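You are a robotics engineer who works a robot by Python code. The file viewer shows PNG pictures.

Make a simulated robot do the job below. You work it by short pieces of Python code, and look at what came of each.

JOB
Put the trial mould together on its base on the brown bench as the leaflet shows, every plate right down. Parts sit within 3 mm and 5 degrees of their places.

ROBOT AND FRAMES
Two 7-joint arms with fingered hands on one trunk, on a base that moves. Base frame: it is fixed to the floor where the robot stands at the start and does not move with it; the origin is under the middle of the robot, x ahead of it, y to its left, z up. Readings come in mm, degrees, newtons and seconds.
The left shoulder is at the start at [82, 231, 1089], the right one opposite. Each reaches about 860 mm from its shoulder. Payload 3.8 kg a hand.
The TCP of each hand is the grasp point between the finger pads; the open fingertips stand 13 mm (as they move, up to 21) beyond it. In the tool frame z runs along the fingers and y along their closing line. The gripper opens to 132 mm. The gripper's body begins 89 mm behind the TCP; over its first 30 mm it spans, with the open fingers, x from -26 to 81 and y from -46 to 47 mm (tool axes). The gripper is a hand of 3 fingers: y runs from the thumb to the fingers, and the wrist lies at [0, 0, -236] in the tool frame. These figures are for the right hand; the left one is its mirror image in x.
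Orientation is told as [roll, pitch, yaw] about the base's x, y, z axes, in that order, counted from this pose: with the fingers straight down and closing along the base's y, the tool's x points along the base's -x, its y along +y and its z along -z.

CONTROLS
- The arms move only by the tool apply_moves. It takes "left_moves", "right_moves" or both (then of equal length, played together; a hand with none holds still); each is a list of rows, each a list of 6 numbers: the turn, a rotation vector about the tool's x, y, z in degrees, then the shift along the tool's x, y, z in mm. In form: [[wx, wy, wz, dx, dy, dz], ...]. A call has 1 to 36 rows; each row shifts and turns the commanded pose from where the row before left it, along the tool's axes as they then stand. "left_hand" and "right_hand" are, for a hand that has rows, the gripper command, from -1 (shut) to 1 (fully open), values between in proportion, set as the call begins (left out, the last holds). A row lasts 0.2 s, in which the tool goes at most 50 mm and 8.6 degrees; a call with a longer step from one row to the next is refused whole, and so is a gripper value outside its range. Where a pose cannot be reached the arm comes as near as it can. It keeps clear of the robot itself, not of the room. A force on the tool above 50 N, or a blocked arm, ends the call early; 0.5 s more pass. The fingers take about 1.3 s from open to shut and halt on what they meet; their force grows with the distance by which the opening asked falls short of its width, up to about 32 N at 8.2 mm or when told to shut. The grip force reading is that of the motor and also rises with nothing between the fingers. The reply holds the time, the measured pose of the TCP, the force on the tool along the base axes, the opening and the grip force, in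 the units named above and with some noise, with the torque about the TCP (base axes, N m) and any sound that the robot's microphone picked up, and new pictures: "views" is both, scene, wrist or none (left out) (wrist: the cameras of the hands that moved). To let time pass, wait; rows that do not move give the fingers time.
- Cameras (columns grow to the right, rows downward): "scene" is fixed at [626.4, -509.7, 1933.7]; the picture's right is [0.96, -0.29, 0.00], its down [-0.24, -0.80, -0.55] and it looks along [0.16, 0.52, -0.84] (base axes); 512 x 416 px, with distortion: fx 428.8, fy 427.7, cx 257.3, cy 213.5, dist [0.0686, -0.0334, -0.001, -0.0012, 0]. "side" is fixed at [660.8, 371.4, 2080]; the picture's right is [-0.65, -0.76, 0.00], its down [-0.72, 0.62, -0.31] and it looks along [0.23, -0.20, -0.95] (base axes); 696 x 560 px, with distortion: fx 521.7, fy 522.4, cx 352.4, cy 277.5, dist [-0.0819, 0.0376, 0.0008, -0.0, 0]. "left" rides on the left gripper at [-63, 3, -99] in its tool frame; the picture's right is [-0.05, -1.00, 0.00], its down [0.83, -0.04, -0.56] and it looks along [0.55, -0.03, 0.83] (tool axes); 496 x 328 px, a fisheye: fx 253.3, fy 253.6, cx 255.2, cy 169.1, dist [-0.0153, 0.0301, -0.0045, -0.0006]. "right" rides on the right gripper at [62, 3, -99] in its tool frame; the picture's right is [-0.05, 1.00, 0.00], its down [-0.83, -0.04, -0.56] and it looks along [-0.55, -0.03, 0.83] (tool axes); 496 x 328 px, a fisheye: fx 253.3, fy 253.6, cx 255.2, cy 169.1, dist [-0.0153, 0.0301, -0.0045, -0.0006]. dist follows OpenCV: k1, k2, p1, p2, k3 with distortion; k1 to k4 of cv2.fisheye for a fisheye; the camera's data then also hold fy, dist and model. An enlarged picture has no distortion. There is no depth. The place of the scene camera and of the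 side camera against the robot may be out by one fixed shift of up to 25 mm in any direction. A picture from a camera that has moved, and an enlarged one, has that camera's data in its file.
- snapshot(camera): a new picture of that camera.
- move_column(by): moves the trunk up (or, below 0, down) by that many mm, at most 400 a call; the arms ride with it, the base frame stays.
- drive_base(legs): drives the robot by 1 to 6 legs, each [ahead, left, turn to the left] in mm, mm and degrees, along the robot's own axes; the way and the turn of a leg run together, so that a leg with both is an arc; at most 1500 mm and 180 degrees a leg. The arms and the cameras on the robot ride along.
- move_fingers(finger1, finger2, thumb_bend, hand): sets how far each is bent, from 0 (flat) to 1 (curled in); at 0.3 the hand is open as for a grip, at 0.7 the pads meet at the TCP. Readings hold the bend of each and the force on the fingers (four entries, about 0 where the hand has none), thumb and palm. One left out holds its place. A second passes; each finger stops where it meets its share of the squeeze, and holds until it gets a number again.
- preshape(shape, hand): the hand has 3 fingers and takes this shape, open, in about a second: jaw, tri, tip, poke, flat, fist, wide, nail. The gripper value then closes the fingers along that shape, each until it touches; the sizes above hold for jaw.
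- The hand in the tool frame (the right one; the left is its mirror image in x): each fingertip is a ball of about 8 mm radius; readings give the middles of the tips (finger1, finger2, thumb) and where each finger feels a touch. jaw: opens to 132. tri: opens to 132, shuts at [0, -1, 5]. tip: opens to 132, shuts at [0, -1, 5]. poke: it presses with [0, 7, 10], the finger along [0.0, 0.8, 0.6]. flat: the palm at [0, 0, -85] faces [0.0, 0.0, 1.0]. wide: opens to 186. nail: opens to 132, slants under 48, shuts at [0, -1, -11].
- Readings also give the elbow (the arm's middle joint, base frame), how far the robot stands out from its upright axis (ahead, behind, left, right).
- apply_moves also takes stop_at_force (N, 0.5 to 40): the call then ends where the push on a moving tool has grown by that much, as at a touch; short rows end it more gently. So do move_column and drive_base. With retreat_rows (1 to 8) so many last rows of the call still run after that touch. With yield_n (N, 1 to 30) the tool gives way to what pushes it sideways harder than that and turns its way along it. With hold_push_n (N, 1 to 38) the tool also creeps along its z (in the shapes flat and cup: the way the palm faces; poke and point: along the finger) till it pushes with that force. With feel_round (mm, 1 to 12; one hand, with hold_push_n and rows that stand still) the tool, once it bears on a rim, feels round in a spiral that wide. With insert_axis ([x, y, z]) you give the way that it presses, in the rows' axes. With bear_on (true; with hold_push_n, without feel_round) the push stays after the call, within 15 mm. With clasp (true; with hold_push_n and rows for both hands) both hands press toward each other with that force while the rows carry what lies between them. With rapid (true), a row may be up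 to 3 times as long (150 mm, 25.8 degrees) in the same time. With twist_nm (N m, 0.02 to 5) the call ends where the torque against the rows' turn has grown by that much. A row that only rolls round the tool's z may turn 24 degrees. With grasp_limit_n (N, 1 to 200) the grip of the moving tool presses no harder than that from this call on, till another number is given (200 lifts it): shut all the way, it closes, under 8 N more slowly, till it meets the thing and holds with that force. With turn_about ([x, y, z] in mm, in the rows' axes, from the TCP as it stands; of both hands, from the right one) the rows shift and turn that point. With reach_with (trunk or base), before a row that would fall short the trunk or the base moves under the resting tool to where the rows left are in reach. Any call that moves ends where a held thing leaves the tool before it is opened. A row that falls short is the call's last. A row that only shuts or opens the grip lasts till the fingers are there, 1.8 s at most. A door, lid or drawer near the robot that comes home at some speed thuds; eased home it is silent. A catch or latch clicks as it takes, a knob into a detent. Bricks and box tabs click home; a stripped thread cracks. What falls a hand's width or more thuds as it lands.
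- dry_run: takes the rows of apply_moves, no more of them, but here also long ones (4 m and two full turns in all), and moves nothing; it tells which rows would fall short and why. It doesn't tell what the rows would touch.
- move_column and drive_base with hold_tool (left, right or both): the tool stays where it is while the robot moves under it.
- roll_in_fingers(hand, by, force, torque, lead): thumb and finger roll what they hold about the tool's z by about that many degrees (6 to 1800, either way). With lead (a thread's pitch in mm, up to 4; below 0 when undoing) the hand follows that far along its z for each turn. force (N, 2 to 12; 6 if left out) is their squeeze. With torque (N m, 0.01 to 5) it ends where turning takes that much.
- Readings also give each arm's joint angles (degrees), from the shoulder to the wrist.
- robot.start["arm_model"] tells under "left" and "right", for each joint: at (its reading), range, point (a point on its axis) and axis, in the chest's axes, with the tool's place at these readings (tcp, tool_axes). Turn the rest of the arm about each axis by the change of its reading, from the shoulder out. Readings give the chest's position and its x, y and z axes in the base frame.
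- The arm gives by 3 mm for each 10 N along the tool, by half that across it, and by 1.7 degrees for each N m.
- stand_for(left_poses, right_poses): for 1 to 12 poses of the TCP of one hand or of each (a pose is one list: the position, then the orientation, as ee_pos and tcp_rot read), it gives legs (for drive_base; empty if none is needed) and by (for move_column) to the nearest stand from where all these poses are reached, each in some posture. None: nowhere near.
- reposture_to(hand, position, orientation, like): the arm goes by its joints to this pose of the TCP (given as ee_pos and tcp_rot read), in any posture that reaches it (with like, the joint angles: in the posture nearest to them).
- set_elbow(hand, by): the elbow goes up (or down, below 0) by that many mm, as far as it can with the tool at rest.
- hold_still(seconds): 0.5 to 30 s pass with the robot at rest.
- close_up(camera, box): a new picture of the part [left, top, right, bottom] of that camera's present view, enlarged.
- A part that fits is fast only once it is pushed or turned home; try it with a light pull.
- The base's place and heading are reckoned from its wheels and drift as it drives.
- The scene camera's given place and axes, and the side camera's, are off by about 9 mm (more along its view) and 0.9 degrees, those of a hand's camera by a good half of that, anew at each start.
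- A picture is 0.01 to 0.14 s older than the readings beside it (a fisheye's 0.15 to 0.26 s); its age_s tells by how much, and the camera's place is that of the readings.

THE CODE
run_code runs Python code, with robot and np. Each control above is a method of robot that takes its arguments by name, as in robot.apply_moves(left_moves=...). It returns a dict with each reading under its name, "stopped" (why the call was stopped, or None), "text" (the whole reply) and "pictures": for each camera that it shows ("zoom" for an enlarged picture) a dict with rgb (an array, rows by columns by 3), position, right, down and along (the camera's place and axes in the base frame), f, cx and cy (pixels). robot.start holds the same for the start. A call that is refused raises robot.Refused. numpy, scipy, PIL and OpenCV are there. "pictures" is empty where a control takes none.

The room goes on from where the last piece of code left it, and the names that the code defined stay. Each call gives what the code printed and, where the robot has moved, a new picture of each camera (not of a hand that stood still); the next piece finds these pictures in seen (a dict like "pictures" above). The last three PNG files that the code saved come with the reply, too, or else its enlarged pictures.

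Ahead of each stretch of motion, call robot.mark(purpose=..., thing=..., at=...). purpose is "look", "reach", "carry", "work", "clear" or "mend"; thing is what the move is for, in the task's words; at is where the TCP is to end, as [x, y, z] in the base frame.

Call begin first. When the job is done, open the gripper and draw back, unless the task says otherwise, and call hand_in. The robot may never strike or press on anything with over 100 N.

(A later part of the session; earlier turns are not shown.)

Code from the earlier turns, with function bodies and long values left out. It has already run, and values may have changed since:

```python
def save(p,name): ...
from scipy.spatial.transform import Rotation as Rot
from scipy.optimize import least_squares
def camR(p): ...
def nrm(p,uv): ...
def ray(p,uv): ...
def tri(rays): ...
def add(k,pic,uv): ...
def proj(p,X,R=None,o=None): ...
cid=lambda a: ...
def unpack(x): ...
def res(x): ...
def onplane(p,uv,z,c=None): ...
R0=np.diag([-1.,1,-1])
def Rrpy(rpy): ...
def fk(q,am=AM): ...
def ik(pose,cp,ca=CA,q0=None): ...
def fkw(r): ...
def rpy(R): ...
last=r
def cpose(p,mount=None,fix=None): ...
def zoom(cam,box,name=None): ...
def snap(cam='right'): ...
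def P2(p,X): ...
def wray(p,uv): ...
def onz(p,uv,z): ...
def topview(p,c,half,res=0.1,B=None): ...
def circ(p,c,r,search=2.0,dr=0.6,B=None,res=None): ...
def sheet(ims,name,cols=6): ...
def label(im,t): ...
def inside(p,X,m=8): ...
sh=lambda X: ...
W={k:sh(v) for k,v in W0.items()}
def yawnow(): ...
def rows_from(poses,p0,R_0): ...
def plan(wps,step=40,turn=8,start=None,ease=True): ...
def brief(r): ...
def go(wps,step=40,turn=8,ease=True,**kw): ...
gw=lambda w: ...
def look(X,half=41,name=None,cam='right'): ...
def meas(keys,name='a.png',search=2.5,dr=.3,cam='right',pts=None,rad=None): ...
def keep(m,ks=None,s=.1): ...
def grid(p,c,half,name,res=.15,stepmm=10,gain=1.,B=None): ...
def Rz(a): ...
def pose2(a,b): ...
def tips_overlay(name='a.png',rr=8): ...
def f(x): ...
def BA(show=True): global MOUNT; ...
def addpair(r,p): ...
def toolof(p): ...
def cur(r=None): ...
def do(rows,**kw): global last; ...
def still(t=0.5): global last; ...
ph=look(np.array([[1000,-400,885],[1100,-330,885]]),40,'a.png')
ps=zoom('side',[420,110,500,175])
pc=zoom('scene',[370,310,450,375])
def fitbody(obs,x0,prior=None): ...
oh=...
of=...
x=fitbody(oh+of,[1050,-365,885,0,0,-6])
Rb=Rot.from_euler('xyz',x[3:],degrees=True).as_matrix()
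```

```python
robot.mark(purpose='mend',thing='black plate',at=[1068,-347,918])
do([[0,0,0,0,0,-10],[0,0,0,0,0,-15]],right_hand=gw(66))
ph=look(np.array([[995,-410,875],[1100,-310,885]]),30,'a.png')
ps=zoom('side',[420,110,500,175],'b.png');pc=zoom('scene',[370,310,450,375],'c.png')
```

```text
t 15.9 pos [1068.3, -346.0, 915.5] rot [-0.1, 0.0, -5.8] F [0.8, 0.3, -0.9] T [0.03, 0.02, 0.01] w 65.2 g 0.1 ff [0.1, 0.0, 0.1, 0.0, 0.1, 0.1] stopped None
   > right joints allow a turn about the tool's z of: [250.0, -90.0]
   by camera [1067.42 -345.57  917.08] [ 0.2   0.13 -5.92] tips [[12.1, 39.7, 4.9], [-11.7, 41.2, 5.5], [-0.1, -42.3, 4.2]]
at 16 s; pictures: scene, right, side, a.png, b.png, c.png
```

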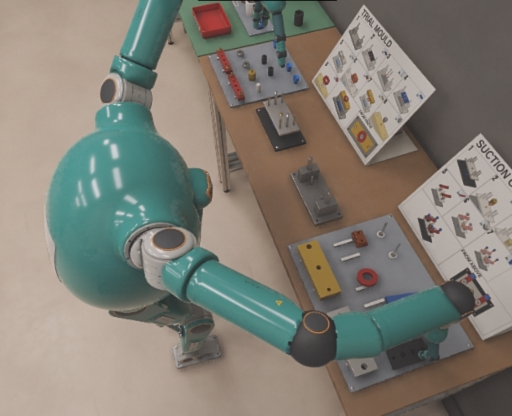

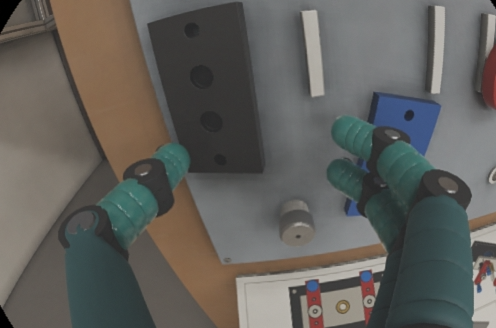

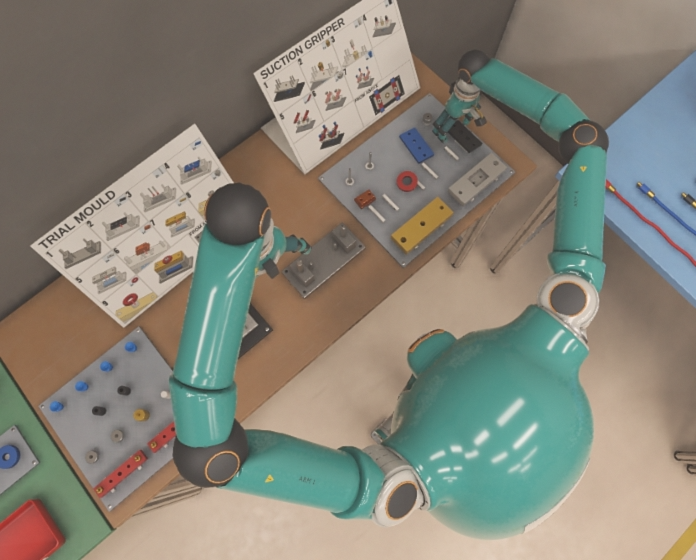

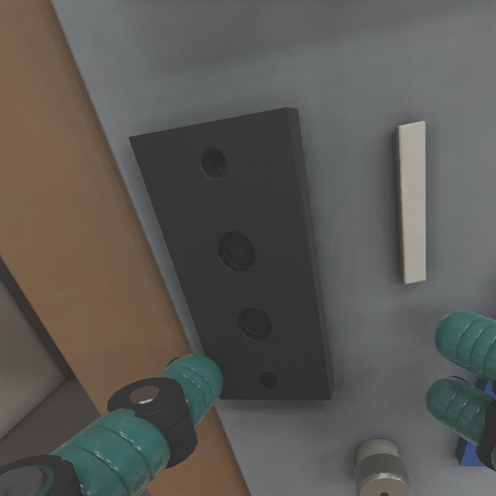

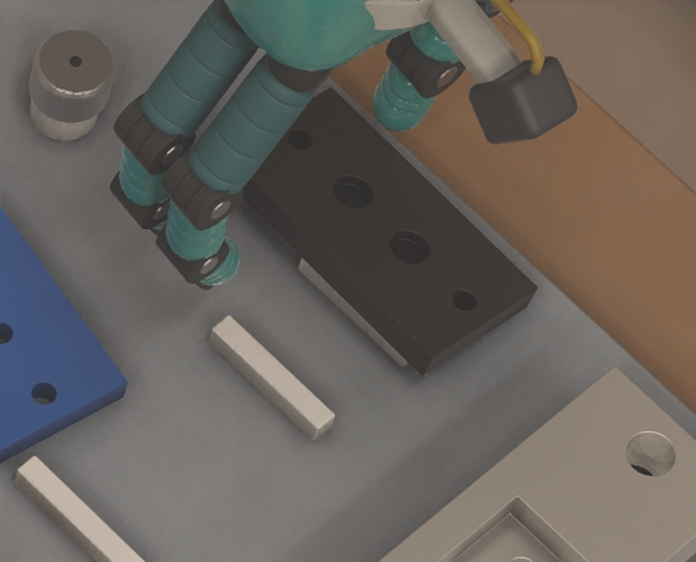

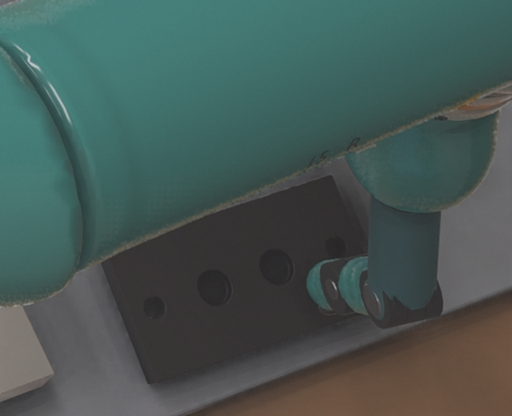

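```python
oh=[(ph,(-47.5,-25,0),(130,137)),(ph,(-47.5,25,0),(287,107)),(ph,(47.5,25,0),(330,400)),(ph,(-38,0,0),(214,162)),(ph,(-13,0,0),(236,251)),(ph,(13,0,0),(255,323)),(ph,(38,0,0),(268,380)),(ph,(-47.5,25,-10),(297,110))]
of=[(ps,(-47.5,-25,0),(537,288)),(ps,(-47.5,25,0),(430,358)),(ps,(47.5,-25,0),(329,86)),(ps,(-38,0,0),(464,300)),(ps,(-13,0,0),(409,246)),(ps,(13,0,0),(353,191)),(ps,(38,0,0),(299,139)),(pc,(-47.5,-25,0),(148,382)),(pc,(47.5,25,0),(333,176)),(pc,(-38,0,0),(154,307)),(pc,(-13,0,0),(215,288)),(pc,(13,0,0),(276,267)),(pc,(38,0,0),(336,247))]
x1=fitbody(oh,[1050,-365,885,0,0,-6]);x=fitbody(of,[1050,-365,885,0,0,-6])
Rb=Rot.from_euler('xyz',x[3:],degrees=True).as_matrix()
for l in ((-47.5,-25,0),(-47.5,25,0),(47.5,25,0),(47.5,-25,0)): print(l,x[:3]+Rb@l,x[:3]+Rb@(np.array(l)-[0,0,10]))
print('bar6 edge',onz(ps,(300,258),879.4),onz(ps,(405,362),879.4))
print('tray edge',[onz(ps,u,870.3) for u in ((420,160),(560,290),(690,410))],[onz(pc,u,870.3) for u in ((190,410),(505,291))],[onz(ph,u,870.3) for u in ((50,15),(130,212),(245,485))])
pt=zoom('scene',[335,355,385,400],'a.png')
```

```text
pose [1043.86 -371.41  886.42   12.93   -0.57   -0.78] res [0.31 0.15 0.09 0.24 0.16 0.4  0.08 0.36]
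pose [1046.7  -371.64  885.94   13.09   -0.2    -1.36] res [0.75 0.9  1.18 0.6  0.34 0.02 0.49 2.3  0.66 0.59 0.72 0.13 0.36]
(-47.5, -25, 0) [ 998.66 -394.86  880.11] [ 998.75 -392.6   870.37]
(-47.5, 25, 0) [ 999.78 -346.17  891.43] [ 999.87 -343.91  881.69]
(47.5, 25, 0) [1094.75 -348.43  891.77] [1094.84 -346.17  882.03]
(47.5, -25, 0) [1093.63 -397.12  880.45] [1093.72 -394.86  870.71]
bar6 edge [1055.11 -346.09  879.4 ] [1006.63 -345.49  879.4 ]
tray edge [array([1059.43, -406.21,  870.3 ]), array([ 996.21, -407.05,  870.3 ]), array([ 938.8, -408. ,  870.3])] [array([1010.13, -406.54,  870.3 ]), array([1144.79, -404.72,  870.3 ])] [array([ 965.27, -409.26,  870.3 ]), array([1015.69, -408.81,  870.3 ]), array([1158.91, -405.19,  870.3 ])]
at 16 s; pictures: a.png
```

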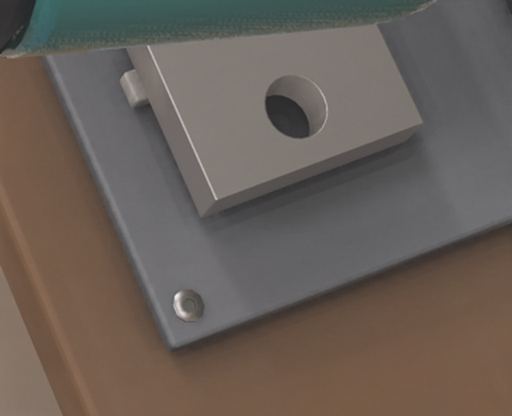

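```python
xb=x.copy();Rb=Rot.from_euler('xyz',xb[3:],degrees=True).as_matrix()
Rt=Rb@Rz(-90)@R0;G=xb[:3]+Rb@[0,8,-0.7];H=G+Rb@[0,0,26];print(G,rpy(Rt))
robot.mark(purpose='mend',thing='black plate',at=list(G))
rows=plan([[1056,-358,925,0,4,-45],np.r_[H,rpy(Rt)]]);print(robot.dry_run(right_moves=rows)['text'])
do(rows+[[0]*6],right_hand=gw(112))
ph=look(np.array([[990,-400,875],[1105,-340,890]]),35,'a.png')
```

```text
[1046.89 -363.7   887.07] [  0.21  13.09 -91.32]
every row is in reach
right fingertips at the last pose, as now bent (base frame): [[1089.0, -358.0, 909.0], [1089.0, -382.0, 904.0], [1007.0, -368.0, 908.0]]
t 18.7 pos [1046.9, -370.0, 911.5] rot [0.0, 12.7, -91.4] F [0.2, 0.2, -0.3] T [0.0, -0.02, -0.06] w 111.1 g 0.1 ff [0.0, 0.1, 0.0, 0.1, 0.1, 0.0] stopped None
   > right joints allow a turn about the tool's z of: [190.0, -160.0]
   by camera [1047.68 -369.77  911.91] [  0.06  12.61 -91.41] tips [[11.9, 63.4, 5.0], [-11.6, 64.2, 5.3], [0.3, -65.2, 4.5]]
at 19 s; pictures: scene, right, side, a.png
```

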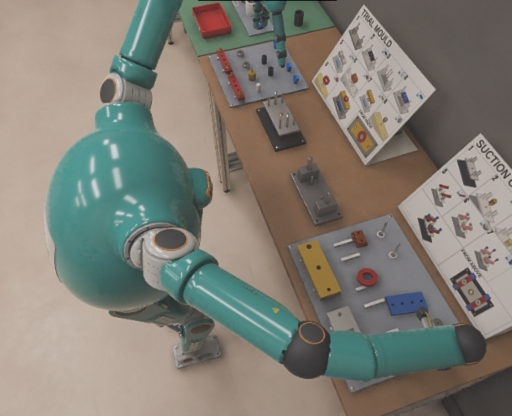

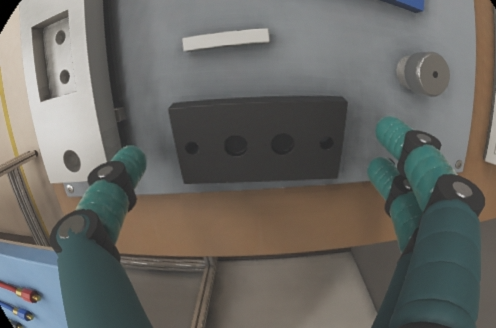

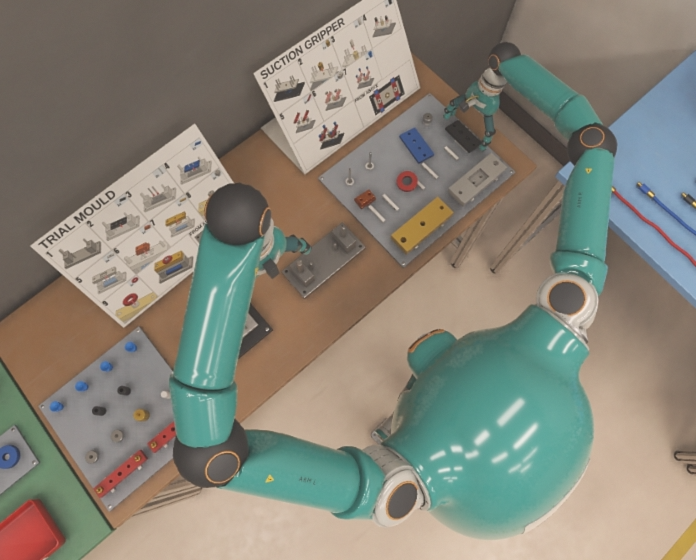

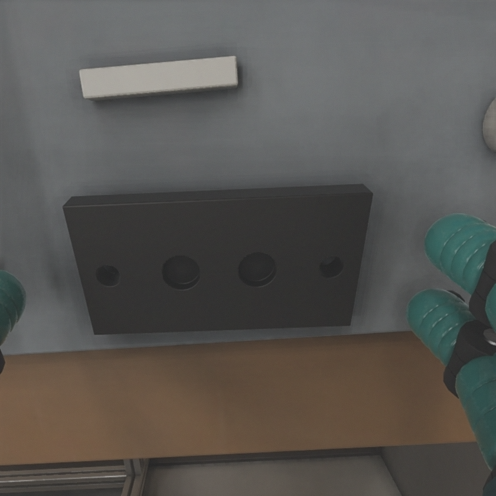

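```python
oh=[(ph,(-47.5,25,0),(63,207)),(ph,(47.5,25,0),(372,193)),(ph,(47.5,-25,0),(351,325)),(ph,(-47.5,-25,0),(94,334)),(ph,(-38,0,0),(107.5,275.5)),(ph,(-13,0,0),(181,272.5)),(ph,(13,0,0),(257,269.5)),(ph,(38,0,0),(331,267))]
x1=fitbody(oh,xb);P,R=cur()
def intool(x,P,R):
    Rb=Rot.from_euler('xyz',x[3:],degrees=True).as_matrix();return R.T@(x[:3]-P),Rot.from_matrix(R.T@Rb@Rz(-90)@R0).as_rotvec(degrees=True)
print(intool(x1,P,R))
m=meas(['g_big','bush'],search=4);keep(m);BA()
```

```text
pose [1046.7  -369.62  886.64   12.34   -0.04   -1.35] res [0.4  0.31 0.61 0.55 0.11 0.16 0.07 0.15]
(array([-5.4 , -1.02, 24.69]), array([ 0.03, -0.27, -0.06]))
g_big [ 929.45 -365.95  899.46] d [0.09 3.04 0.  ] r 7.72 sc 6.15
bush [1147.31 -329.03  898.51] d [0.4  0.69 0.  ] r 11.44 sc 3.04
mount [-0.7   0.04 -0.38 -2.24 -0.34  1.38] sd [0.14 0.11 0.16 0.43 0.6  1.05]
shots [[ 0.02  0.11 -0.05  0.04  0.13 -0.29]
 [-0.03 -0.07 -0.02  0.62  0.13  0.26]
 [ 0.05 -0.04 -0.1  -0.78  0.1  -0.16]
 [-0.04  0.02  0.49  0.06 -0.38  0.18]]
rms 0.073 worst [('thick_top', 'scene', 0.35), ('bush', 'right', 0.16), ('pin1_top', 'scene', 0.77), ('thin_top', 'scene', 0.76)]
at 19 s; pictures: a.png
```

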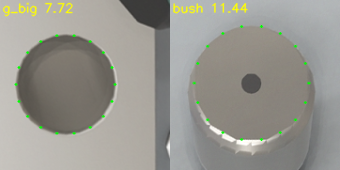

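```python
do([[0,0,0,2.6,-1,12],[0,0,0,0,0,7],[0,0,0,0,0,6.4]],stop_at_force=5)
do([[0]*6]*3,right_hand=-1,grasp_limit_n=7)
print(last['right_touch'])
ph=look(np.array([[990,-400,875],[1105,-340,890]]),45,'a.png')
```

```text
t 20.1 pos [1049.2, -363.3, 886.2] rot [0.0, 12.8, -91.0] F [0.1, -0.4, -0.4] T [-0.01, -0.03, -0.01] w 111.1 g 0.0 ff [0.0, 0.0, 0.1, 0.0, 0.0, 0.0] stopped None
   > right joints allow a turn about the tool's z of: [190.0, -160.0]
   by camera [1048.14 -361.57  886.87] [  0.07  12.67 -91.18] tips [[11.9, 63.4, 5.0], [-11.6, 64.2, 5.3], [0.3, -65.2, 4.5]]
t 21.9 pos [1049.5, -363.7, 886.4] rot [-0.1, 12.7, -91.1] F [0.6, -1.0, -0.3] T [-0.03, -0.01, 0.0] w 90.9 g 6.8 ff [3.5, 3.5, 0.0, 0.0, 6.0, 0.1] stopped None
   > right joints allow a turn about the tool's z of: [190.0, -160.0]
   by camera [1048.5  -362.02  887.08] [  0.1   12.64 -91.18] tips [[12.7, 53.2, 5.2], [-11.9, 53.5, 4.7], [-0.2, -56.1, 4.6]]
[[10.8, 46.2, 6.0], [-11.5, 47.8, 4.4], [0.5, -48.5, 3.8]]
at 22 s; pictures: scene, right, side, a.png
```

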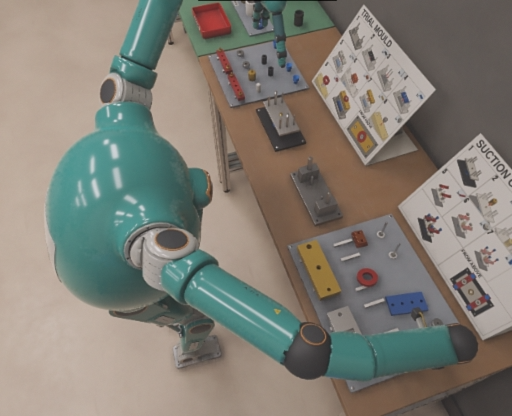

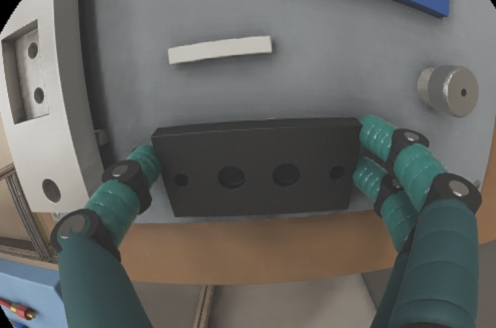

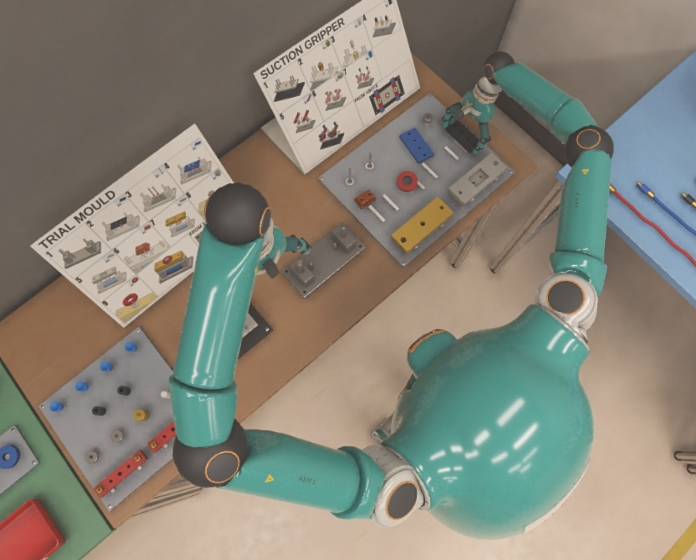

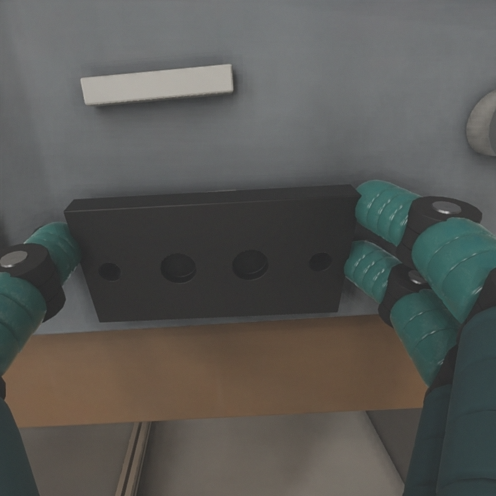

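```python
oh=[(ph,(-47.5,25,0),(65,211)),(ph,(47.5,25,0),(361,195)),(ph,(47.5,-25,0),(338,312)),(ph,(-47.5,-25,0),(99,321)),(ph,(-38,0,0),(109,271)),(ph,(-13,0,0),(178,268)),(ph,(13,0,0),(250,265)),(ph,(38,0,0),(320,262))]
x1=fitbody(oh,xb);P,R=cur();t,w=intool(x1,P,R);print(t,w)
B5=np.array([onz(ph,u,879.6) for u in ((81,77),(232,64),(234,93),(86,104))]);print(B5)
yb=B5[:,1].mean()-19;Rt=Rrpy([0,0,-90.5]);T=np.array([1042,yb,889.6])-Rt@t;print(T)
robot.mark(purpose='mend',thing='black plate',at=list(T))
go([[P[0],P[1]+3,P[2]+9,0,9,-91],[T[0]+1,T[1]-15,T[2]+12,0,1,-90.5],[T[0],T[1],T[2]+5,0,0,-90.5]],step=15,turn=4,grasp_limit_n=14)
print(last['right_touch'])
ph=look(np.array([[990,-370,885],[1095,-295,890]]),45,'a.png')
```

```text
pose [1047.16 -370.74  886.14   11.9    -0.31   -0.48] res [0.59 0.13 0.57 0.59 0.22 0.04 0.05 0.18]
[-8.74 -1.16 -1.  ] [-0.05 -0.74 -0.75]
[[1009.5  -306.99  879.6 ]
 [1056.52 -306.54  879.6 ]
 [1056.84 -314.56  879.6 ]
 [1009.52 -314.65  879.6 ]]
[1043.23 -320.96  888.6 ]
t 23.6 pos [1041.6, -319.6, 893.4] rot [-0.1, 0.0, -90.7] F [-0.1, 0.3, -4.0] T [0.04, -0.03, 0.02] w 89.3 g 14.0 ff [6.6, 6.4, 0.0, 0.1, 13.1, 0.0] stopped None
   > right joints allow a turn about the tool's z of: [160.0, -180.0]
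   by camera [1042.64 -319.83  895.39] [ -0.03   0.05 -90.77] tips [[11.9, 52.3, 5.2], [-12.0, 51.3, 4.9], [0.4, -55.2, 3.8]]
[[11.5, 46.6, 4.1], [-11.6, 47.5, 5.4], [0.4, -48.8, 3.0]]
at 24 s; pictures: scene, right, side, a.png
```

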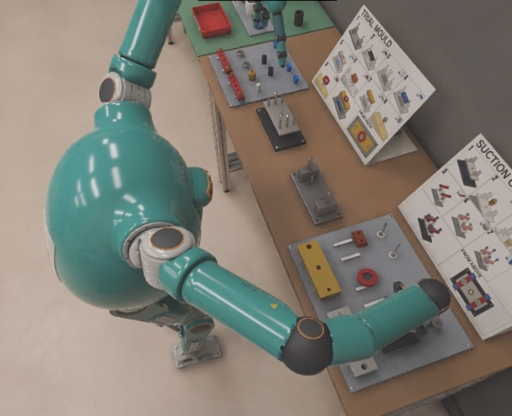

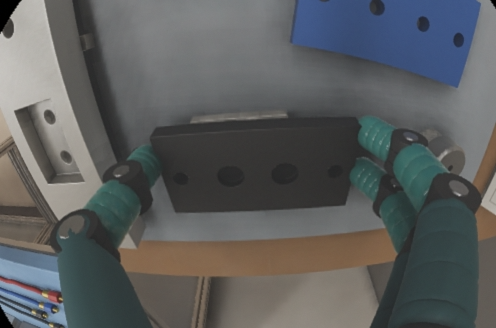

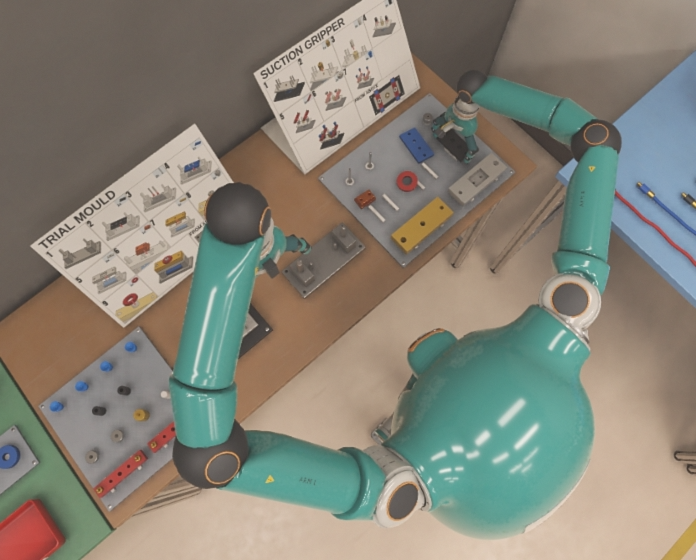

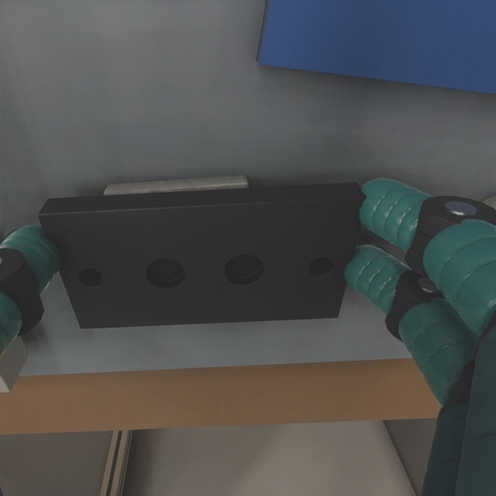

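```python
oh=[(ph,(-47.5,25,0),(38,214)),(ph,(47.5,25,0),(363,198)),(ph,(47.5,-25,0),(339,318)),(ph,(-47.5,-25,0),(80,328)),(ph,(-38,0,0),(90,277)),(ph,(-13,0,0),(166,273)),(ph,(13,0,0),(245,270)),(ph,(38,0,0),(320,267))]
x1=fitbody(oh,[1042,-330,895,0,0,0]);P,R=cur();t,w=intool(x1,P,R);print(t,w)
print([onz(ph,u,879.6) for u in ((107,184),(245,176))])
do([[0,0,0,0,0,4],[0,0,0,0,0,3],[0,0,0,0,0,2],[0,0,0,0,0,2]],stop_at_force=4)
ph=look(np.array([[990,-370,885],[1095,-295,890]]),45,'a.png')
```

```text
pose [1040.75 -329.06  894.7     3.53    0.11   -0.03] res [0.21 0.99 0.86 0.7  0.17 0.4  0.49 0.14]
[-9.26 -1.76  0.68] [ 0.1   3.48 -0.74]
[array([1010.37, -302.81,  879.6 ]), array([1055.41, -302.62,  879.6 ])]
t 24.8 pos [1043.3, -320.7, 890.1] rot [0.0, 0.0, -90.7] F [1.0, 0.3, -1.6] T [-0.03, -0.1, 0.01] w 89.0 g 14.1 ff [6.7, 7.3, 0.1, 0.0, 13.5, 0.1] stopped stopped in row 4 (right hand): the force on the tool changed by as much as was asked; the commanded pose now lies on the row's line, as far along as the tool got
   > right joints allow a turn about the tool's z of: [160.0, -180.0]
   > stopped in row 4 (right hand): the force on the tool changed by as much as was asked; the commanded pose now lies on the row's line, as far along as the tool got
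   by camera [1042.72 -319.97  889.6 ] [  0.17   0.03 -90.65] tips [[11.9, 52.3, 5.2], [-12.0, 51.3, 4.9], [-0.8, -56.7, 3.9]]
at 25 s; pictures: scene, right, side, a.png
```

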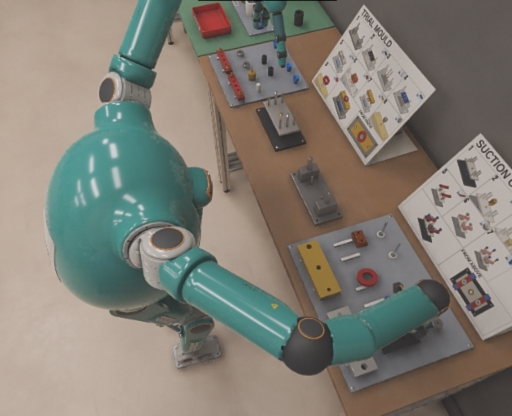

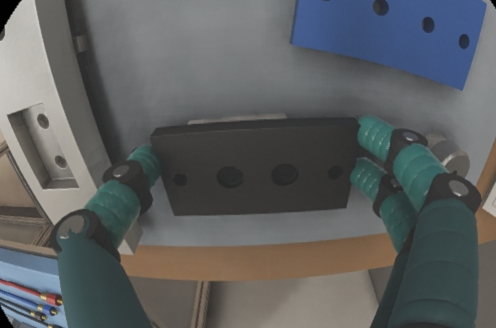

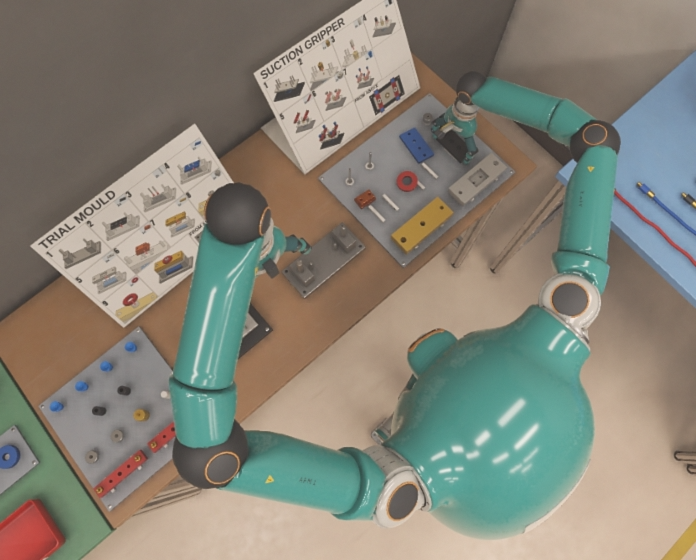

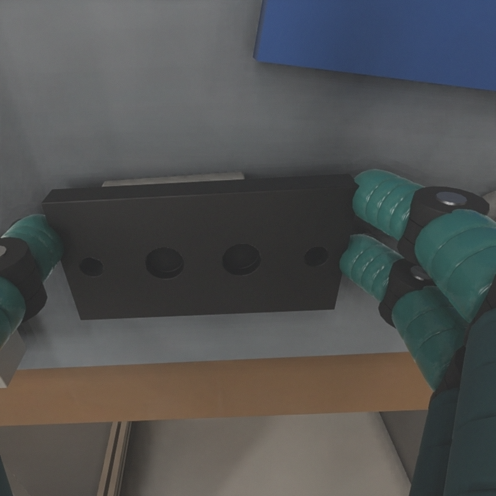

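```python
oh=[(ph,(-47.5,25,0),(43,203)),(ph,(47.5,25,0),(358,188)),(ph,(47.5,-25,0),(335,309)),(ph,(-47.5,-25,0),(81,319)),(ph,(-38,0,0),(91,267)),(ph,(-13,0,0),(165,263)),(ph,(13,0,0),(241,260)),(ph,(38,0,0),(316,257)),(ph,(-47.5,25,-10),(52,189)),(ph,(47.5,25,-10),(349,174))]
x1=fitbody(oh,[1042,-330,895,0,0,0]);P,R=cur();t,w=intool(x1,P,R);print(t,w)
print([onz(ph,u,x1[2]-10) for u in ((104,181),(242,172))])
zoom('side',[420,110,500,175],'b.png');
```

```text
pose [1040.86 -329.27  889.87    0.86   -0.13    0.03] res [0.42 0.64 0.81 0.51 0.23 0.3  0.1  0.02 0.28 0.29]
[-9.31 -1.76 -0.28] [ 0.05  0.83 -0.68]
[array([1010.49, -302.59,  879.87]), array([1054.81, -302.01,  879.87])]
at 25 s; pictures: b.png
```

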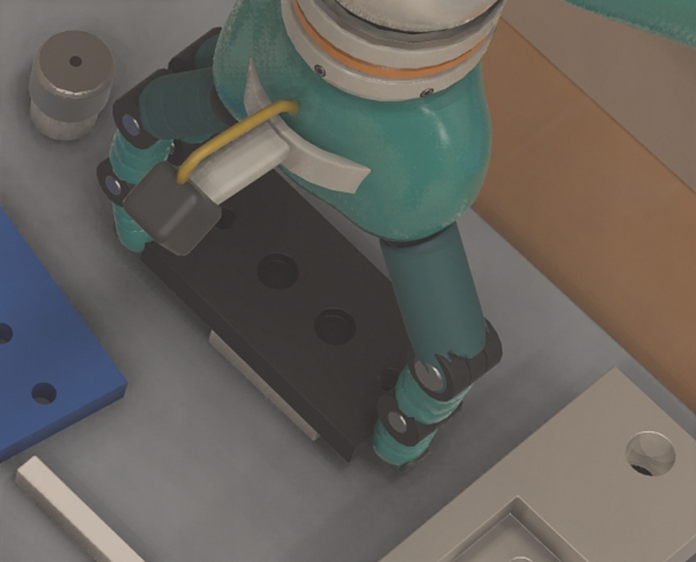

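```python
do([[0]*6]*2,right_hand=gw(108))
c=x1[:3].copy();robot.mark(purpose='reach',thing='black plate',at=[c[0],c[1],889])
P,R=cur()
go([[P[0],P[1],P[2]+22,0,0,-88],[c[0],c[1]+3,921,0,0,-45],[c[0],c[1],913,0,0,0]],step=20)
ph=look(np.array([[990,-360,885],[1095,-300,890]]),45,'a.png')
```

```text
t 26.8 pos [1043.2, -320.6, 890.1] rot [-0.1, 0.0, -90.7] F [-0.6, 0.9, 0.3] T [0.0, 0.02, 0.0] w 107.5 g 0.1 ff [0.0, 0.1, 0.0, 0.0, 0.0, 0.0] stopped None
   > right joints allow a turn about the tool's z of: [160.0, -180.0]
   by camera [1042.67 -319.9   889.55] [  0.09   0.07 -90.67] tips [[12.2, 62.1, 5.1], [-12.6, 60.1, 5.2], [-0.5, -63.3, 3.5]]
t 30.0 pos [1040.6, -331.1, 913.4] rot [0.1, 0.3, 0.2] F [-0.6, -0.5, -0.1] T [0.04, 0.03, -0.02] w 107.5 g 0.0 ff [0.1, 0.0, 0.0, 0.1, 0.0, 0.0] stopped None
   > right joints allow a turn about the tool's z of: [250.0, -90.0]
   by camera [1040.26 -330.44  913.29] [0.21 0.12 0.16] tips [[12.2, 62.1, 5.1], [-12.3, 61.7, 4.5], [-0.5, -63.3, 3.5]]
at 30 s; pictures: scene, right, side, a.png
```

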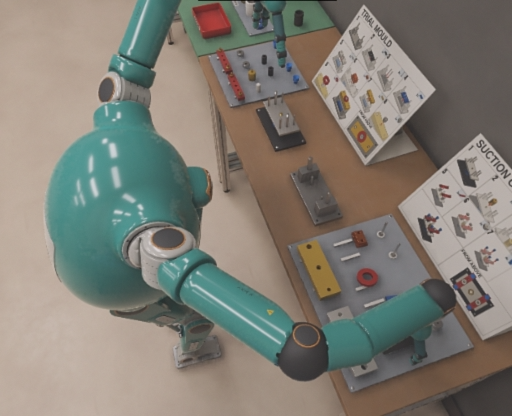

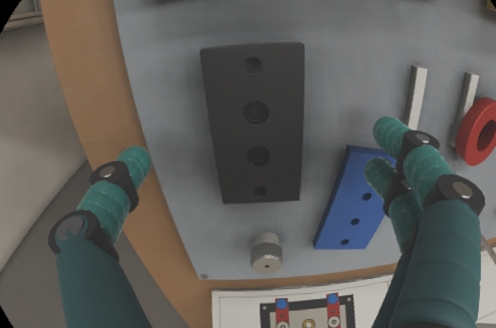

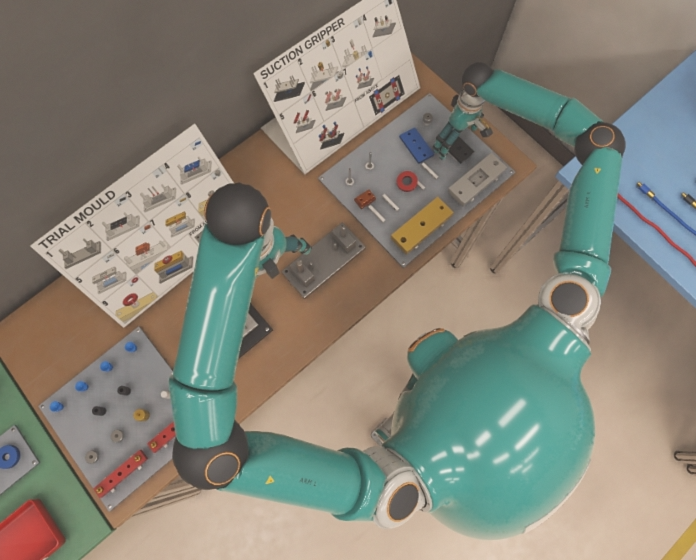

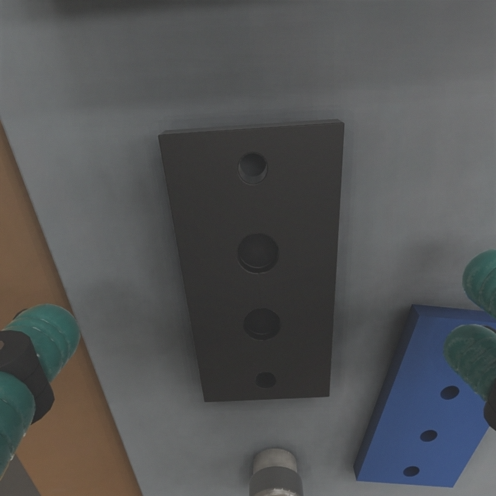

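```python
MODEL=dict(black={'1':((-38,0,0),4.2),'2':((-13,0,0),6.52),'3':((13,0,0),6.5),'4':((38,0,0),4.0)},
 blue={'1':((-38,0,0),3.9),'2':((-13,0,0),3.75),'3':((13,0,0),3.75),'4':((38,0,0),3.9)})
def Re(x): return Rot.from_euler('xyz',x[3:],degrees=True).as_matrix()
def part(model,x0,use=None,search=3,tilt=(.3,.3),zs=5,name='b.png',passes=2,dr=.3):
    """fit a part's pose (nominal world of this snapshot) from its circles"""
    x=np.array(x0,float);s=snap();pics={}
    for it in range(passes):
        obs=[];vis=[]
        for k,(loc,r_) in model.items():
            if use and k not in use: continue
            X=x[:3]+Re(x)@np.array(loc,float)
            if not inside(s,X,3): continue
            if k not in pics: pics[k]=look(X,41)
            c=circ(pics[k],X,r_,search=search if it==0 else .8,dr=dr,B=Re(x));obs.append((pics[k],np.array(loc,float),c['uv']));vis.append(label(c['vis'],f"{k} {c['r']:.2f}"))
        def f(y):
            out=[]
            for p,loc,uv in obs:
                o,d=wray(p,uv);out+=list(np.cross(y[:3]+Re(y)@loc-o,d)/.06)
            return np.r_[out,(y[3]-x0[3])/tilt[0],(y[4]-x0[4])/tilt[1],(y[2]-x0[2])/zs]
        r=least_squares(f,x,loss='soft_l1',f_scale=2);x=r.x
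    print('part',x,'res',np.linalg.norm(r.fun[:-3].reshape(-1,3),axis=1)*.06)
    if name: sheet(vis,name,len(vis))
    return x
x=part(MODEL['black'],[1041,-330,889.5,0,0,0])
P,R=cur();print(R.T@(x[:3]-P))
a=x[5]
go([[x[0],x[1],x[2]+9,0,0,a],[x[0],x[1],x[2]-.3,0,0,a]],step=9,right_hand=gw(64))
do([[0]*6]*3,right_hand=-1,grasp_limit_n=7);print(last['right_touch'])
ph=look(np.array([[990,-360,885],[1095,-300,890]]),45,'a.png')
```

```text
part [1040.16 -331.72  889.12   -0.     -0.      0.92] res [0.02 0.03 0.01 0.  ]
[ 0.05 -1.38 24.17]
t 31.2 pos [1041.4, -331.7, 887.7] rot [0.0, -0.1, 0.9] F [-0.5, -0.2, -0.3] T [-0.02, 0.01, 0.0] w 66.5 g 6.7 ff [0.0, 0.0, 0.1, 0.1, 0.0, 0.0] stopped None
   > right joints allow a turn about the tool's z of: [250.0, -90.0]
   by camera [1039.48 -331.16  888.31] [ 0.04 -0.16  0.96] tips [[11.9, 38.1, 5.0], [-11.7, 38.5, 5.0], [0.2, -45.7, 3.7]]
t 32.7 pos [1041.4, -331.4, 887.6] rot [0.0, -0.1, 0.9] F [0.5, 1.2, -0.4] T [-0.01, -0.01, 0.02] w 46.5 g 6.7 ff [3.0, 3.3, 0.1, 0.0, 5.2, 0.1] stopped None
   > right joints allow a turn about the tool's z of: [250.0, -90.0]
   by camera [1039.48 -330.86  888.21] [ 0.05 -0.16  0.95] tips [[11.7, 30.8, 4.8], [-12.0, 29.9, 5.0], [-0.1, -32.3, 4.4]]
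[[12.2, 24.5, 4.8], [-11.1, 24.3, 4.9], [0.7, -26.3, 4.7]]
at 33 s; pictures: scene, right, side, b.png, a.png
```

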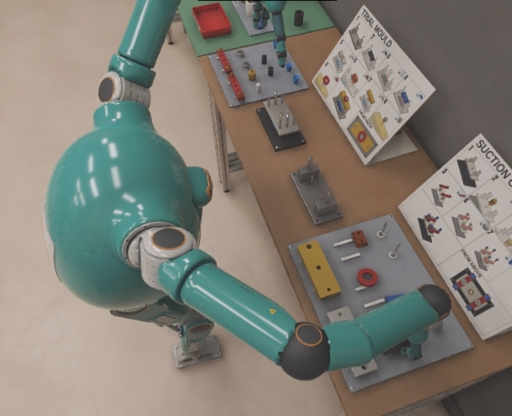

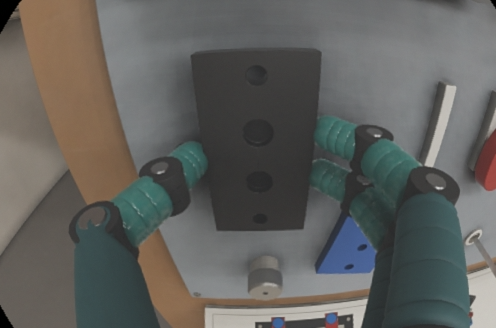

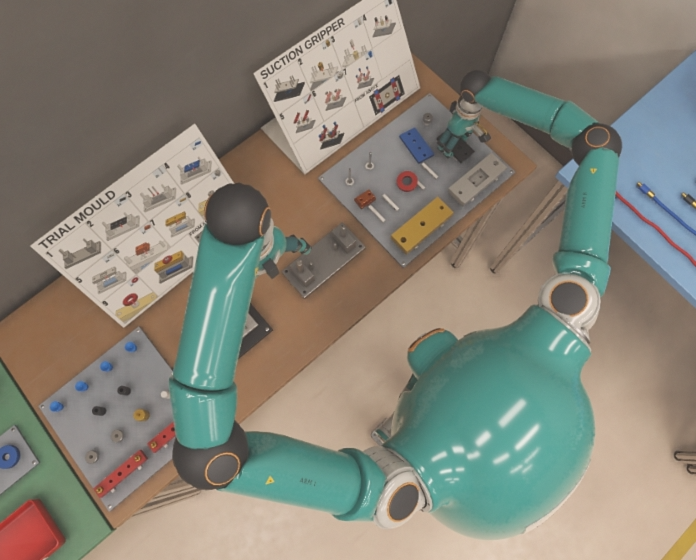

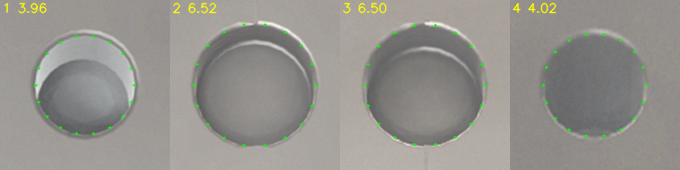

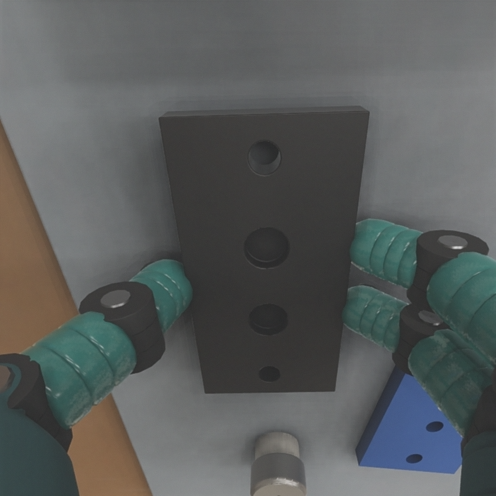

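```python
MC,MA,_=pose2('sp2_top','sp1_top');print(MC,MA,pose2('bh_nr','bh_nl'),pose2('bh_nr','bh_fr'))
robot.mark(purpose='carry',thing='black plate',at=[MC[0],MC[1],890])
P,R=cur()
rows=plan([[P[0],P[1]+2,925,0,0,2],[1032,-230,995,0,0,25],[1020,20,1020,0,0,80],[MC[0],MC[1]-30,1012,0,0,MA]],step=42);print(len(rows),robot.dry_run(right_moves=rows)['text'])
do(rows+[[0]*6],grasp_limit_n=18);print(last['right_touch'])
ph=zoom('right',[130,0,380,250],'a.png')
```

```text
[1020.16  138.14  914.28] 90.9025147655062 (array([985.18, 137.93, 877.52]), np.float64(90.91539275615854), np.float64(179.96988748383558)) (array([1021.59,   48.51,  877.52]), np.float64(0.900941043290315), np.float64(69.95383437410935))
15 every row is in reach
right fingertips at the last pose, as now bent (base frame): [[992.0, 95.0, 1006.0], [992.0, 119.0, 1006.0], [1055.0, 108.0, 1007.0]]
t 36.6 pos [1023.3, 108.1, 1012.2] rot [0.1, 0.1, 90.8] F [0.1, 1.1, -3.4] T [-0.02, -0.01, 0.01] w 45.1 g 18.5 ff [8.2, 8.3, 0.1, 0.0, 16.4, 0.0] stopped None
   > right joints allow a turn about the tool's z of: [310.0, -60.0]
   by camera [1021.72  108.44 1011.  ] [ 0.14  0.03 90.76] tips [[11.8, 29.0, 5.1], [-12.0, 29.9, 5.0], [-0.1, -32.3, 4.4]]
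[[12.3, 24.4, 5.3], [-11.1, 23.8, 5.2], [0.1, -26.7, 3.3]]
at 37 s; pictures: scene, right, side, a.png
```

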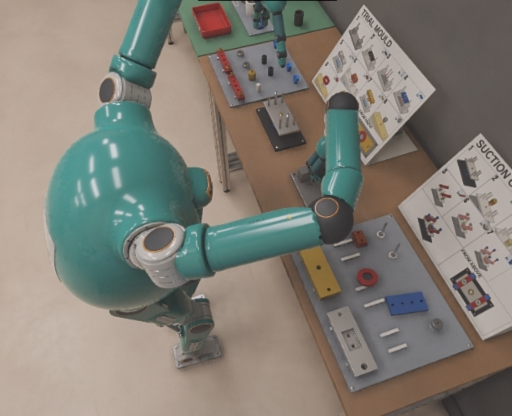

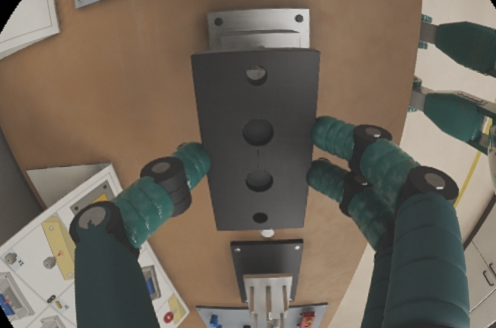

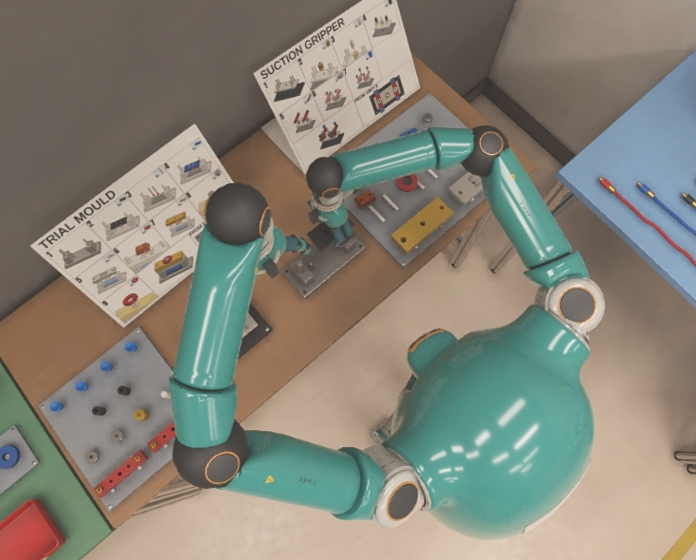

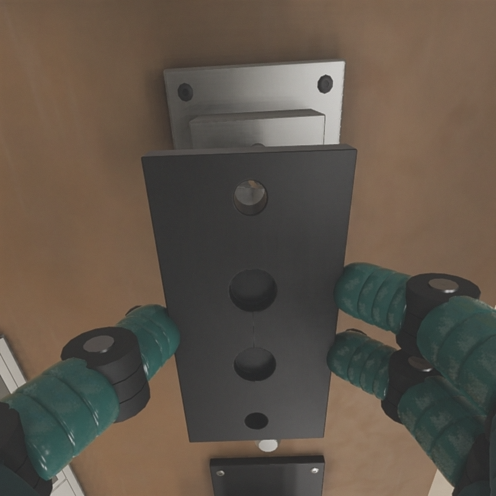

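```python
print({k:W[k] for k in ('thick_top','thin_top','sp1_top','sp2_top','bh_nr','bh_fr','bh_nl','ris2_a','ris2_b','ris1_a')})
MODEL['base']={'sNR':((-90,35,0),4.0),'sFR':((-90,-35,0),4.0),'sNL':((90,35,0),4.0),'sFL':((90,-35,0),4.0),'thick':((66,0,93),5.0),'thin':((-66,0,93),2.4),'sp2':((-38,0,36.7),2.2),'sp1':((38,0,36.7),2.2)}
xm0=np.array([MC[0],MC[1],877.5,0,0,MA])
xm=part(MODEL['base'],xm0,use=['sNR','sFR','thick'],search=4,tilt=(.15,.15),zs=1.5,name='b.png')
P,R=cur()
xp=part(MODEL['black'],[P[0],P[1],P[2]+.7,0,0,MA],tilt=(.5,3),name='c.png')
print('plate in tool',R.T@(xp[:3]-P));print('offset',xm-xp)
look(xm[:3]+Re(xm)@[66,0,93],41,'a.png');
```

```text
{'thick_top': array([1019.24,  204.36,  970.7 ]), 'thin_top': array([1021.08,   71.41,  970.56]), 'sp1_top': array([1019.56,  176.07,  914.28]), 'sp2_top': array([1020.76,  100.22,  914.28]), 'bh_nr': array([986.62,  47.96, 877.52]), 'bh_fr': array([1056.57,   49.06,  877.52]), 'bh_nl': array([983.75, 227.9 , 877.52]), 'ris2_a': array([992.69,  85.36, 920.3 ]), 'ris2_b': array([993.17,  58.78, 920.04]), 'ris1_a': array([990.11, 217.37, 919.97])}
part [1017.91  138.67  877.84    0.06   -0.17   90.93] res [0.07 0.08 0.03]
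part [1022.49  107.76 1011.04    0.      0.07   90.  ] res [0.02 0.05 0.05 0.02]
plate in tool [ 0.69 -0.76 -0.04]
offset [  -4.59   30.91 -133.2     0.06   -0.24    0.93]
at 37 s; pictures: b.png, c.png, a.png
```

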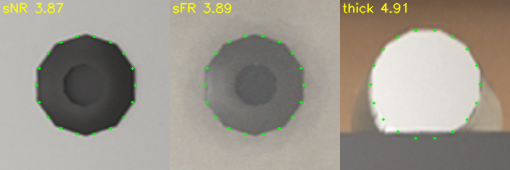

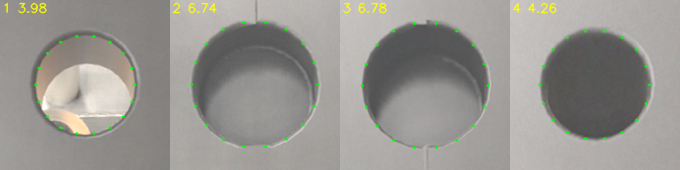

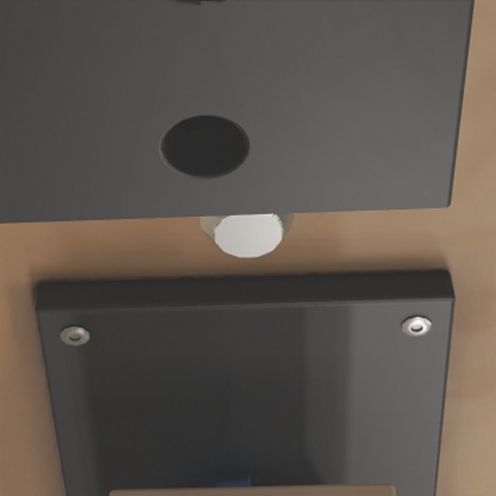

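```python
def tool_for(xp,xgoal,P,R):
    """tool pose that brings the part from pose xp to pose xgoal"""
    D=Re(xgoal)@Re(xp).T;return xgoal[:3]+D@(P-xp[:3]),D@R
goal=np.array([xm[0],xm[1],929,0,0,xm[5]]);T,Rt=tool_for(xp,goal,P,R);a=rpy(Rt);print(T,a)
rows=plan([np.r_[T[0],T[1]-2,998,a],np.r_[T[0],T[1],970,a],np.r_[T,a]],step=25)
do(rows+[[0]*6]*2)
P,R=cur();xp=part(MODEL['black'],[P[0],P[1],P[2],0,0,MA],tilt=(.5,3),name='c.png');print('plate in tool',R.T@(xp[:3]-P))
ph=zoom('right',[170,0,345,130],'a.png');pz=look(xp[:3]+Re(xp)@[-38,0,0],25,'b.png')
```

```text
[1017.12  139.34  928.96] [ 0.14 -0.04 91.69]
t 38.2 pos [1019.8, 138.3, 927.5] rot [0.3, 0.2, 91.7] F [0.4, 0.1, -4.0] T [-0.03, 0.01, 0.0] w 45.2 g 18.1 ff [8.2, 8.2, 0.0, 0.0, 16.4, 0.0] stopped None
   > right joints allow a turn about the tool's z of: [290.0, -60.0]
   by camera [1017.57  138.09  928.98] [ 0.41  0.12 91.58] tips [[11.8, 29.0, 5.1], [-12.0, 29.9, 5.0], [-0.1, -32.3, 4.4]]
part [1018.35  137.44  928.89    0.      0.11   90.88] res [0.01 0.02 0.04 0.02]
plate in tool [ 0.67 -0.76  0.09]
at 38 s; pictures: scene, right, side, c.png, a.png, b.png
```

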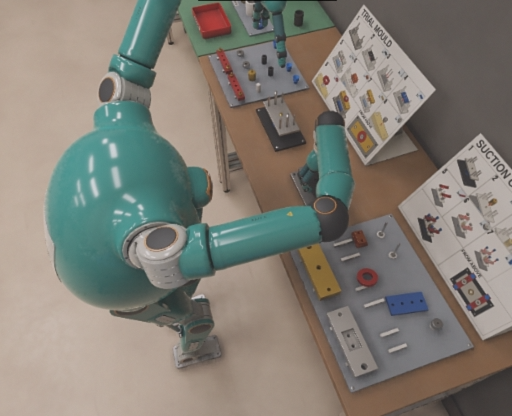

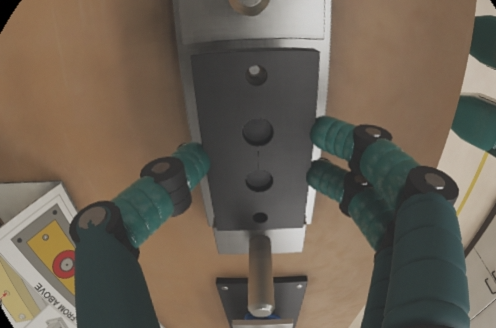

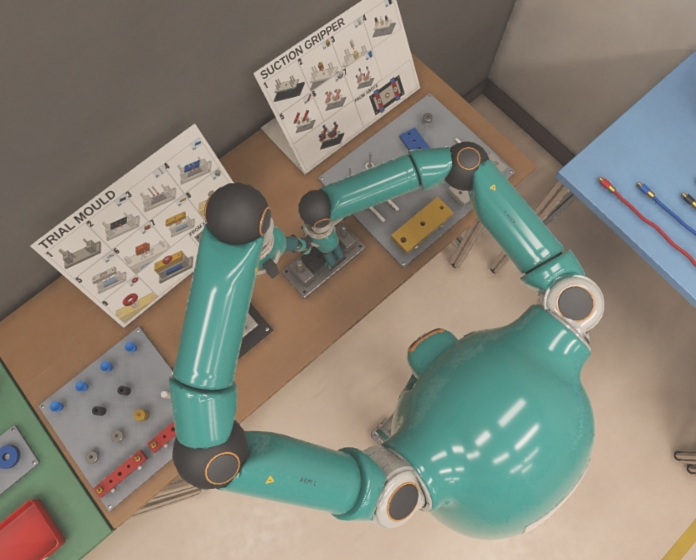

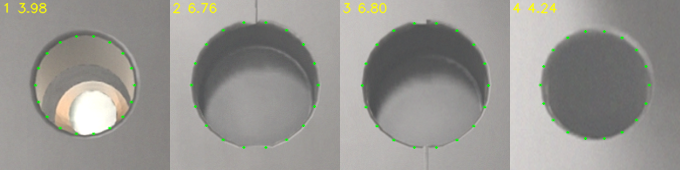

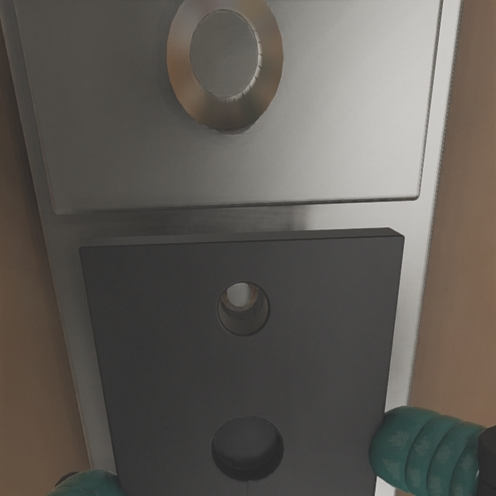

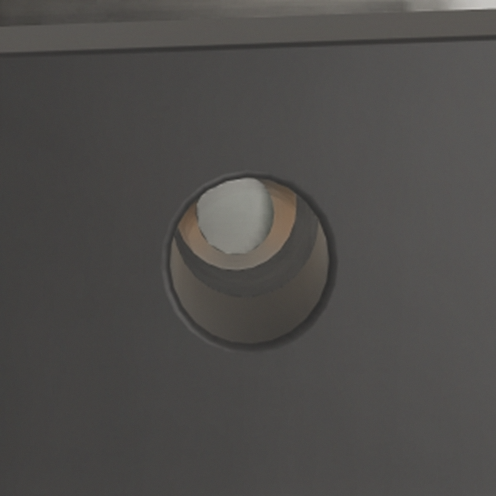

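```python
MODEL['base']['sp2']=((-38,0,36.7),1.95);MODEL['base']['sp1']=((38,0,36.7),1.95);MODEL['base']['thin']=((-66,0,93),2.35);MODEL['base']['thick']=((66,0,93),4.9)
xm=part(MODEL['base'],[xp[0]+.6,xp[1],877.5,0,0,MA],use=['thin','sp2','thick'],search=1.5,tilt=(.2,.2),zs=2,name='b.png',dr=.15)
print('offset',xm-xp)
for s_ in (-38,38): print(s_,(xm[:3]+Re(xm)@[s_,0,36.7])-(xp[:3]+Re(xp)@[s_,0,-10]))
look(xm[:3]+Re(xm)@[66,0,70],50,'a.png');
```

```text
part [1019.47  138.14  878.01    0.     -0.     90.39] res [0. 0.]
offset [  1.12   0.7  -50.88   0.    -0.12  -0.49]
-38 [ 0.79  0.72 -4.26]
38 [ 1.44  0.73 -4.1 ]
at 38 s; pictures: b.png, a.png
```

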